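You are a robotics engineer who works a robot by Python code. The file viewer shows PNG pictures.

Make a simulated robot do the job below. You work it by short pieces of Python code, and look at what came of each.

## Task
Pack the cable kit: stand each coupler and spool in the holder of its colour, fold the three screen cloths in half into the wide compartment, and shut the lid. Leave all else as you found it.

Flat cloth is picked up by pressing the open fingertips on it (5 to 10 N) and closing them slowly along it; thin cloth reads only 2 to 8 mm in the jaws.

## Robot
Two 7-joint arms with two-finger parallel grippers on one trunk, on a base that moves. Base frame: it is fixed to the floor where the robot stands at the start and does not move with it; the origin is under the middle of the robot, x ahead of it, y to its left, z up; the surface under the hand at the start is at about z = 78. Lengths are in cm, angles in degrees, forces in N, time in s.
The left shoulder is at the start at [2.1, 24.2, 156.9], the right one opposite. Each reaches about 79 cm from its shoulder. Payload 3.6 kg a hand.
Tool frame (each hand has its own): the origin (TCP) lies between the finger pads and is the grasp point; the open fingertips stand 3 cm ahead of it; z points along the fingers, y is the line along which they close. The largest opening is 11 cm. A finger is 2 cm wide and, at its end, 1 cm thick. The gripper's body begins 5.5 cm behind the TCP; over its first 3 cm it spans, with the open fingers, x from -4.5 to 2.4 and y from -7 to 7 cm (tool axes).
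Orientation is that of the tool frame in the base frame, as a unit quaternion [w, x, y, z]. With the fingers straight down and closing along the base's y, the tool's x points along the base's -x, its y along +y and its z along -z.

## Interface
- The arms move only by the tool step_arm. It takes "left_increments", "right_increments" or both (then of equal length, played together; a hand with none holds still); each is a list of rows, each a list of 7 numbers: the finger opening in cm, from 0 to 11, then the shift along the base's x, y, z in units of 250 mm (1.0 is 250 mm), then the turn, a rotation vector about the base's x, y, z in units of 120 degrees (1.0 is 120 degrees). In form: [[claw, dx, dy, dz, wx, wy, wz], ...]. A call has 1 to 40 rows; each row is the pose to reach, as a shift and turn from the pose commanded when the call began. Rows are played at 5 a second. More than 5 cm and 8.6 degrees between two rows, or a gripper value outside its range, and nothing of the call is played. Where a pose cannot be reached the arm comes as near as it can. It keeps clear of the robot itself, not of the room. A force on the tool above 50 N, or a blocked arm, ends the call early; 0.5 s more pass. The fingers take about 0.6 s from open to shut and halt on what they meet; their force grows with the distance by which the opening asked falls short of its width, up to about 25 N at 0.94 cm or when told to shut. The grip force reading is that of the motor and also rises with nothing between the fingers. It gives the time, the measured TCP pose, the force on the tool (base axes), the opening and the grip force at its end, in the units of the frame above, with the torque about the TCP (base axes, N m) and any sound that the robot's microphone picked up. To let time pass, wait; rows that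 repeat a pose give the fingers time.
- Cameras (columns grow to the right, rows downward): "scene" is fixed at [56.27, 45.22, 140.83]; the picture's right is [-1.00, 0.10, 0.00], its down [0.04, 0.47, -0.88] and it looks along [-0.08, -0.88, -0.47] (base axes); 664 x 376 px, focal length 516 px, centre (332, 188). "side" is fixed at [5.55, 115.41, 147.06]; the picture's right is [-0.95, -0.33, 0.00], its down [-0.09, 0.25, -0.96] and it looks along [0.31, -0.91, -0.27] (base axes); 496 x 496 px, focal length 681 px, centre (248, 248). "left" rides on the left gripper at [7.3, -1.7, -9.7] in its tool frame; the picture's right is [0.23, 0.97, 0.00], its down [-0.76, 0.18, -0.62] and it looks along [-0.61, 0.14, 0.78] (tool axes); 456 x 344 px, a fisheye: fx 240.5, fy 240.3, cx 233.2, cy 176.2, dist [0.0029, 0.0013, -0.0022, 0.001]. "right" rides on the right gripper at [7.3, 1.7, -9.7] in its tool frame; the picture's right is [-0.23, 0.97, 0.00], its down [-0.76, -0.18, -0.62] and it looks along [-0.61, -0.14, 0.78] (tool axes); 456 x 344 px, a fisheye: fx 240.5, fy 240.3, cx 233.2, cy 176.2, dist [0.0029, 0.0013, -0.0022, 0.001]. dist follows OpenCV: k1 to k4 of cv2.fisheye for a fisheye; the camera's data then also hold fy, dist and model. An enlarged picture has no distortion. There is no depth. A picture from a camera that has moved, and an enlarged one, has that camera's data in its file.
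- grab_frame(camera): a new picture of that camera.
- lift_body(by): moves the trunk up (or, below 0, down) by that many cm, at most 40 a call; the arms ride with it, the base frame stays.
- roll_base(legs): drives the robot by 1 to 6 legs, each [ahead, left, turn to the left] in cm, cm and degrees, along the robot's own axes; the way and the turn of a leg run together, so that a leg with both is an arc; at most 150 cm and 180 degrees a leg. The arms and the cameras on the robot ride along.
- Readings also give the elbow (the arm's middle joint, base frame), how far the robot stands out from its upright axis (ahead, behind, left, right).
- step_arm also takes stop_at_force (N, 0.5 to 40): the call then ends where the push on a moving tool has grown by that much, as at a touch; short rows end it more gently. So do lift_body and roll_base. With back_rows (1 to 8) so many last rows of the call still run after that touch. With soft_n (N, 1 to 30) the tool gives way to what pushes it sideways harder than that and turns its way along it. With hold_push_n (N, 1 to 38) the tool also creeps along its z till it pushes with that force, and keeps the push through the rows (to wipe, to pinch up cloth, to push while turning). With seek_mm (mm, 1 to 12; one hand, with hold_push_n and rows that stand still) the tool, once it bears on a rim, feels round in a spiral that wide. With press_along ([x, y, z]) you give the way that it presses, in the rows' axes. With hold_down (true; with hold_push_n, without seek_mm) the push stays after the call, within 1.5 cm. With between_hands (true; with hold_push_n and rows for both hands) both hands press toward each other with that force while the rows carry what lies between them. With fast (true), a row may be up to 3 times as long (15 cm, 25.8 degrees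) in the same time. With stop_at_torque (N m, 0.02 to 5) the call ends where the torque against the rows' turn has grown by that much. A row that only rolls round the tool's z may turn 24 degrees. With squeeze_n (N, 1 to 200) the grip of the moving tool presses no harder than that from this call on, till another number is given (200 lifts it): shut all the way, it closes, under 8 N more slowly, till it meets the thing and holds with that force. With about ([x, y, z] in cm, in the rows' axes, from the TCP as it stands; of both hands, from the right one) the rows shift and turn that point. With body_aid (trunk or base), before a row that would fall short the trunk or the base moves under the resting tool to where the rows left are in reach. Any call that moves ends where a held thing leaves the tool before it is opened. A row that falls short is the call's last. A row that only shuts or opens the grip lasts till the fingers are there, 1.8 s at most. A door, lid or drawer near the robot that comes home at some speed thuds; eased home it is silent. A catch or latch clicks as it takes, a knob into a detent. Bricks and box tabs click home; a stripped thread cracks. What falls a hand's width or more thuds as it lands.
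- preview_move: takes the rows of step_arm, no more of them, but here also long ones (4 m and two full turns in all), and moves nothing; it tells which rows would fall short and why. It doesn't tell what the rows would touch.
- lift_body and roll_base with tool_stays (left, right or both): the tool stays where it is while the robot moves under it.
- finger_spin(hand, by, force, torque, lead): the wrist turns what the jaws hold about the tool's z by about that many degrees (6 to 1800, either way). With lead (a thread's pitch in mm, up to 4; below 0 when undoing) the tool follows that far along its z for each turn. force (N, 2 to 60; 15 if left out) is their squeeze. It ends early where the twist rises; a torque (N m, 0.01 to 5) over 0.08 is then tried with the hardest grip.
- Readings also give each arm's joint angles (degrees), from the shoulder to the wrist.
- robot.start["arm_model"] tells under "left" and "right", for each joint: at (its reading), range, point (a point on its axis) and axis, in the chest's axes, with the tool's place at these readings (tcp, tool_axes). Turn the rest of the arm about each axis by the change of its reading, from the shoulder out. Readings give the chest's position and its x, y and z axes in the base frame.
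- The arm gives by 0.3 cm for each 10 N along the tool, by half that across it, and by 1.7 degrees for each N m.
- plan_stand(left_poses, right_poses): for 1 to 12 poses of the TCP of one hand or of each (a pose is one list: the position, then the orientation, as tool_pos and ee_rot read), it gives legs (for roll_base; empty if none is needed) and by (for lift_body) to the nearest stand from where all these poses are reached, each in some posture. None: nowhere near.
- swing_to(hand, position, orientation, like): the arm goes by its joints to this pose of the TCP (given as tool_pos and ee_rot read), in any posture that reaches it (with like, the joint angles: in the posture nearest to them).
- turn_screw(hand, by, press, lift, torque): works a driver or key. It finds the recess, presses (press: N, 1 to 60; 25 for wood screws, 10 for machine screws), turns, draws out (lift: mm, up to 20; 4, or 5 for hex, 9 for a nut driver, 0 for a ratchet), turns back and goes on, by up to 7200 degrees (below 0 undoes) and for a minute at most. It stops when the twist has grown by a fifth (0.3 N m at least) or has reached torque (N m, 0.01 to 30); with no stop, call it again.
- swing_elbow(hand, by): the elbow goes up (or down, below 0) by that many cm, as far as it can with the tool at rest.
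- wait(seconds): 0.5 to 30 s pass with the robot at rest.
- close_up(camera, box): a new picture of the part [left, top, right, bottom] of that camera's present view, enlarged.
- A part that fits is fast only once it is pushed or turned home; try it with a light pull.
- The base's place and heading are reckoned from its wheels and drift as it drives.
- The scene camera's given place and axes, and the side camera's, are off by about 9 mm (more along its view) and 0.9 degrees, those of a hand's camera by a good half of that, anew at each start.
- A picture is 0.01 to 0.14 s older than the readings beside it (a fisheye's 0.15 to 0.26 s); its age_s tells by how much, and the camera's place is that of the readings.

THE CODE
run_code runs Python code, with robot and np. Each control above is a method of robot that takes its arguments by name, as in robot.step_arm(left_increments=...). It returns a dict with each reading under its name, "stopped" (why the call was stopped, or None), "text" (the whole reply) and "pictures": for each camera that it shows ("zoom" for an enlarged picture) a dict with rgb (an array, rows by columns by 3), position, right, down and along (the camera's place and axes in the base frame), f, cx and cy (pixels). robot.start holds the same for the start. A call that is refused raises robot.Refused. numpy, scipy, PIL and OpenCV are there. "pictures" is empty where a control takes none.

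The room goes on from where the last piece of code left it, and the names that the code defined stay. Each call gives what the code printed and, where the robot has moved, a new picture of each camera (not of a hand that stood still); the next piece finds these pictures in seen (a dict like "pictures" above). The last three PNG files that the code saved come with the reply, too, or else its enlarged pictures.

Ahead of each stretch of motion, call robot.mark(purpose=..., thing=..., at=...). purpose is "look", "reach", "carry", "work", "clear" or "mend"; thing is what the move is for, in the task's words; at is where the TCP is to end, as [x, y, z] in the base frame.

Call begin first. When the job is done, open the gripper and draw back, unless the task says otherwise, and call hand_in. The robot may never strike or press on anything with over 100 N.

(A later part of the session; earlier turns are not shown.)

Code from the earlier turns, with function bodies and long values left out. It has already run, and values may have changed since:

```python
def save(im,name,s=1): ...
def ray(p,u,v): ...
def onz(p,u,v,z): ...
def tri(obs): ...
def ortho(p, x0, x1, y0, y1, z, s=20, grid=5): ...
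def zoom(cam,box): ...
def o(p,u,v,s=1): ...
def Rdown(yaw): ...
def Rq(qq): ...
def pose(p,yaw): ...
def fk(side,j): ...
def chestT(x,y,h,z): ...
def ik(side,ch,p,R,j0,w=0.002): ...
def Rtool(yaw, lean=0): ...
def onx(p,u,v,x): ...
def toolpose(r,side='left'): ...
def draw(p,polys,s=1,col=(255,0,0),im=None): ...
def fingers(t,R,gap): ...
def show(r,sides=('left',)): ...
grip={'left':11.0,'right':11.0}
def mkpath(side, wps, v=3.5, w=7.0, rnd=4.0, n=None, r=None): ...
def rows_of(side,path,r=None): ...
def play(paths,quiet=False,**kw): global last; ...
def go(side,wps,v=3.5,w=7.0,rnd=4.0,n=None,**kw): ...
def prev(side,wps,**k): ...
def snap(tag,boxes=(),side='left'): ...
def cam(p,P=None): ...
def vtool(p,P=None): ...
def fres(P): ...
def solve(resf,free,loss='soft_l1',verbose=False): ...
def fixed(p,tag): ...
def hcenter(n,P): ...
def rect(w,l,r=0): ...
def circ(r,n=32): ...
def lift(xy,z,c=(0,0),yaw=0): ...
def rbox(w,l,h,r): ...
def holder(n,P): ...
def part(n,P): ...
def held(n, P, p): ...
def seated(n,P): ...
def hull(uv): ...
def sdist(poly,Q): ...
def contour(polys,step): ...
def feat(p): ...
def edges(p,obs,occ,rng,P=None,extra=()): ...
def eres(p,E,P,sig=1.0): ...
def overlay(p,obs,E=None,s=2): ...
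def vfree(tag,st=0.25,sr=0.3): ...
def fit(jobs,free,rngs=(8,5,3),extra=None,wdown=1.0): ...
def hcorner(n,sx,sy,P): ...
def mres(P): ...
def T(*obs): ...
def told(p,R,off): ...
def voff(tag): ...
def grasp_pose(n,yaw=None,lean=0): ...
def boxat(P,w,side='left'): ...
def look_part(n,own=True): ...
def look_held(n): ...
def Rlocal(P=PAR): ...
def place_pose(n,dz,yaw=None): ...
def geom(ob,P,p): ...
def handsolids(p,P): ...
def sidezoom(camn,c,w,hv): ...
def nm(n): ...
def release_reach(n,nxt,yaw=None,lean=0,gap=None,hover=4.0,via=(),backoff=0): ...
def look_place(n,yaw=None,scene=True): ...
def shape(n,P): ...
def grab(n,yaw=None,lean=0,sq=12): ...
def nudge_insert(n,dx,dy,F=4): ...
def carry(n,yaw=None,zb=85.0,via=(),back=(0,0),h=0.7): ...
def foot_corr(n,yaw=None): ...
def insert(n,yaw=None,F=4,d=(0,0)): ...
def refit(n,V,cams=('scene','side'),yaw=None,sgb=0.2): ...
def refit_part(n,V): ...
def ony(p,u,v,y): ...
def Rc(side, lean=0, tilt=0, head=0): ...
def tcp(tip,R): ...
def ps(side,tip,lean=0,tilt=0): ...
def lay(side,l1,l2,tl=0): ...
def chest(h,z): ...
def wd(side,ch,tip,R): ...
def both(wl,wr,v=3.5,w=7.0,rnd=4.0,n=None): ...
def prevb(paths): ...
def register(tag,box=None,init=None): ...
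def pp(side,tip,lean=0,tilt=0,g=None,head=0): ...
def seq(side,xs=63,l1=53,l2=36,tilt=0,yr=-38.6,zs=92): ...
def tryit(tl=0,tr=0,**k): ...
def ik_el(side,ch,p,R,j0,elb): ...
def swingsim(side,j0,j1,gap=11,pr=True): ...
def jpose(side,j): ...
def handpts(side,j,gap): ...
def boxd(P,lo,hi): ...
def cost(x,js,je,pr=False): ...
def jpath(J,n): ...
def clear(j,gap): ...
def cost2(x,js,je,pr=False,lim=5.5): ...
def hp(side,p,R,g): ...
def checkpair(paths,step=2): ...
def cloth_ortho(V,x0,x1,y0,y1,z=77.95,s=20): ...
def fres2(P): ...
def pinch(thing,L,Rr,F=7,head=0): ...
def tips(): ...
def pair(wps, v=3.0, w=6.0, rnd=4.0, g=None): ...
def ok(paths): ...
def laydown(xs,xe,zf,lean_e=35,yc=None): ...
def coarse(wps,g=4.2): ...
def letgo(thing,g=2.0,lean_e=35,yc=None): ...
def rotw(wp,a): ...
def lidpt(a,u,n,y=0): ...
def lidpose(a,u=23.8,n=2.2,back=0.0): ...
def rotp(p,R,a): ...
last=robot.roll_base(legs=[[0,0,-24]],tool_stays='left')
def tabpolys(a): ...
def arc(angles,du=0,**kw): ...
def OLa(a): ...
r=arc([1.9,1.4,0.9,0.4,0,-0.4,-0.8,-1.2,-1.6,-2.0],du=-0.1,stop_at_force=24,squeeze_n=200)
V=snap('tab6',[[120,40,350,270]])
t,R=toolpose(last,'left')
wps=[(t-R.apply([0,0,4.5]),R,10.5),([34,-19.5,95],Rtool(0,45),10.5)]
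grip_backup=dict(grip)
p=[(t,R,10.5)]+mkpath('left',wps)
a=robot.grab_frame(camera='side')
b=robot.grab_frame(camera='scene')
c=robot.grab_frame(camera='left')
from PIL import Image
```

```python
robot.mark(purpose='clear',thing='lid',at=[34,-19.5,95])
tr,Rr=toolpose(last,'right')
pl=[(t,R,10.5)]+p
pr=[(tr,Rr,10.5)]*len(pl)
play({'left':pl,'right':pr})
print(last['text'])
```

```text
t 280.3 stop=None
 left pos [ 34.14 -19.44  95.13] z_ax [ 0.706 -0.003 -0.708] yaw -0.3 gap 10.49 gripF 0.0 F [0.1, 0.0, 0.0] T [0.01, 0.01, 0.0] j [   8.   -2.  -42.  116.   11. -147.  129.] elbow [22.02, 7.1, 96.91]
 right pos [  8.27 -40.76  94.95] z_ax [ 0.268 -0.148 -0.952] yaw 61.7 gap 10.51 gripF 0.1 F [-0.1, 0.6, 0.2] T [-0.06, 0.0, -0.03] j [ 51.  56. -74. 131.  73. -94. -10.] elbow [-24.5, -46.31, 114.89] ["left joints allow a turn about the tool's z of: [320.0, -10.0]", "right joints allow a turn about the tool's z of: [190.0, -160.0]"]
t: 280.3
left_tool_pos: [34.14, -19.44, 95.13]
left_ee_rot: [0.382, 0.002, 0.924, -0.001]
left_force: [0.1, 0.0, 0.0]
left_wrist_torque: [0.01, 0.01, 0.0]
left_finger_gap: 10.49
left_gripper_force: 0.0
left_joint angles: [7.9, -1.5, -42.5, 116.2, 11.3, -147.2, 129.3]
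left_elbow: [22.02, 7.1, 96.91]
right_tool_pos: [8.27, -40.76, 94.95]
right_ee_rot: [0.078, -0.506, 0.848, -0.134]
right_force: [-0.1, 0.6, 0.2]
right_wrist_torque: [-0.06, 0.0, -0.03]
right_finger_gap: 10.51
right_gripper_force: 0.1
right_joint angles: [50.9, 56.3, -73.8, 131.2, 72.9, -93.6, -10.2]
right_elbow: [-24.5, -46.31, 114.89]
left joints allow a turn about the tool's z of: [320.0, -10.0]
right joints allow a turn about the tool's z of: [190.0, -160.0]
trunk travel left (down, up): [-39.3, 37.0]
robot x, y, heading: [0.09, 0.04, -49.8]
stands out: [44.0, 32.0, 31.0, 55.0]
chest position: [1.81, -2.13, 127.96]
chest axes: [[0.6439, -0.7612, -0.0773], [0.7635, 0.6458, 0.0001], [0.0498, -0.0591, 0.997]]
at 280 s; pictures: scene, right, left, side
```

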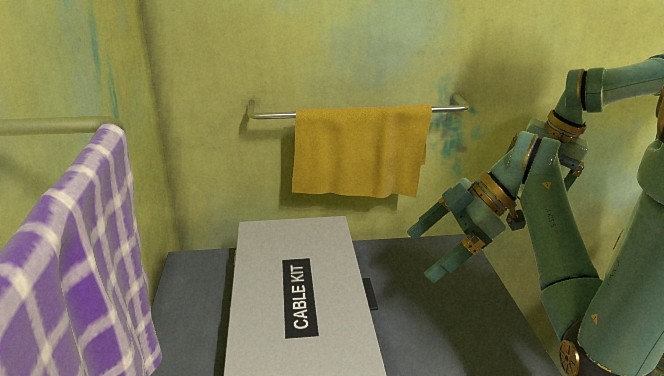

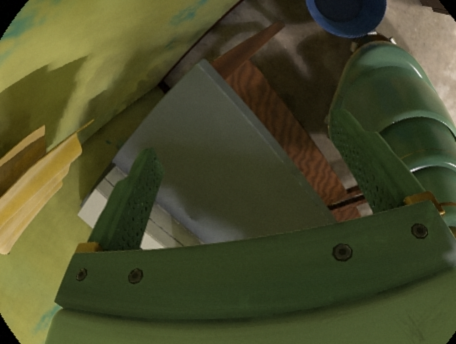

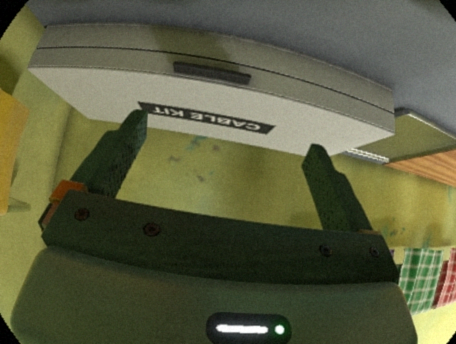

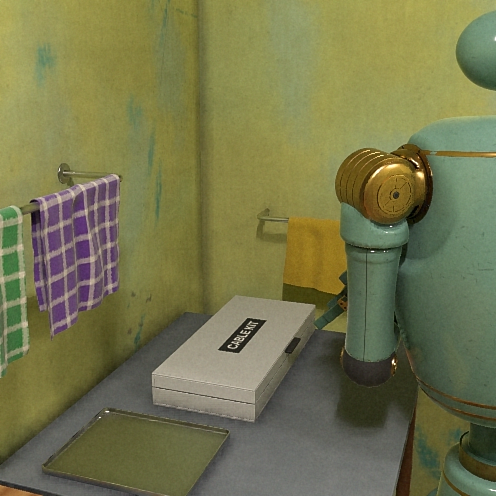

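```python
save(zoom('side',[140,285,330,435]),'a.png',2)
save(zoom('left',[20,10,410,160]),'b.png',2)
```

```text
at 280 s; pictures: a.png, b.png
```

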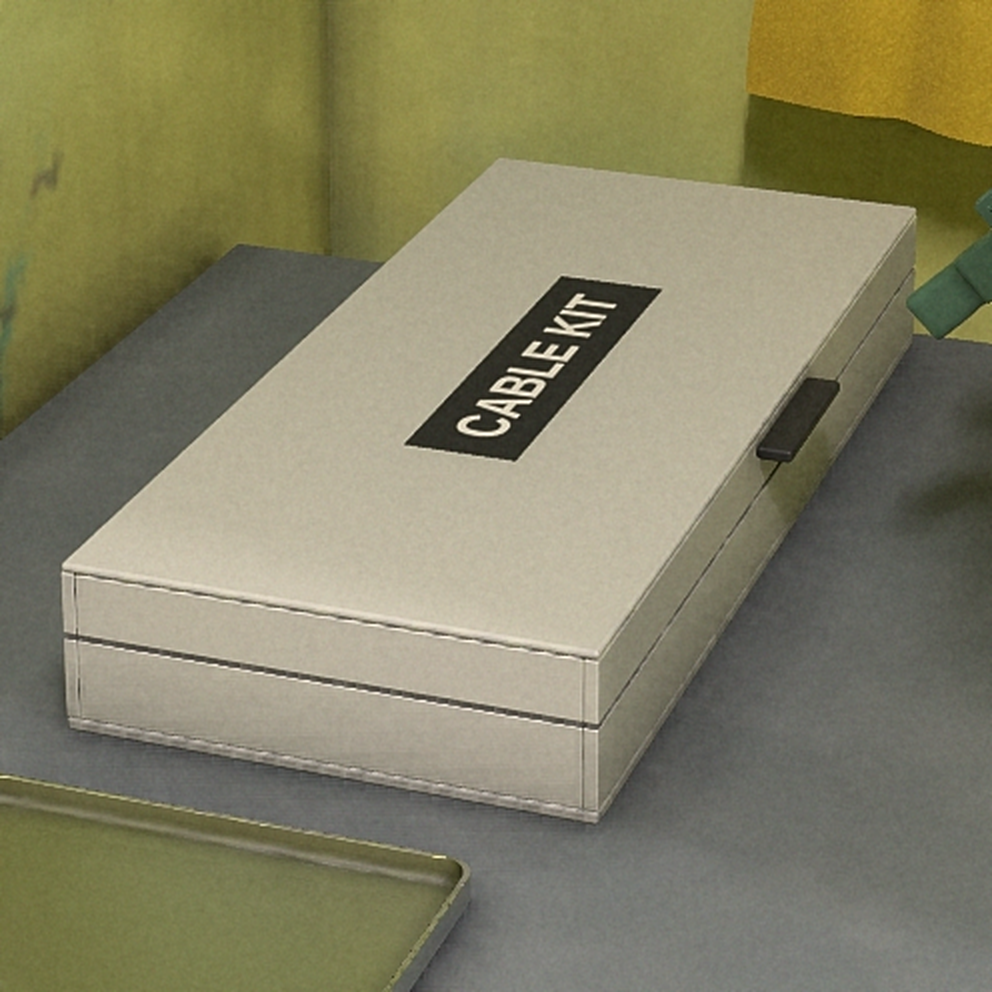

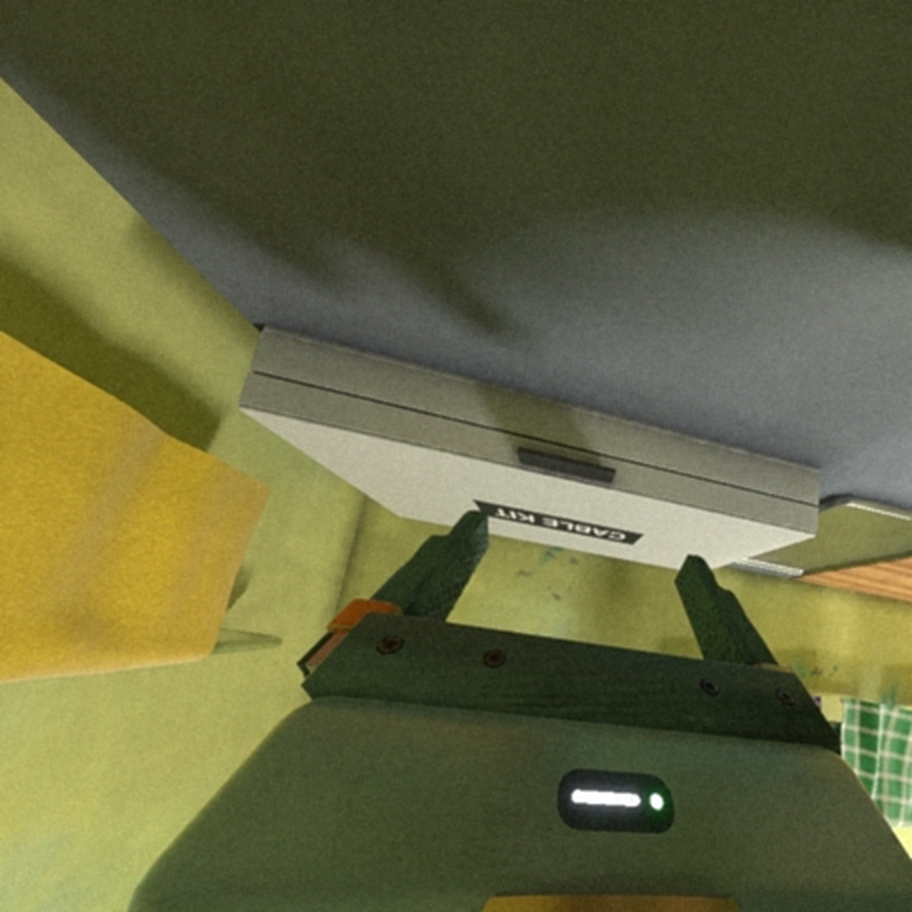

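Request:
hand_in()

```text
Handed in.
```

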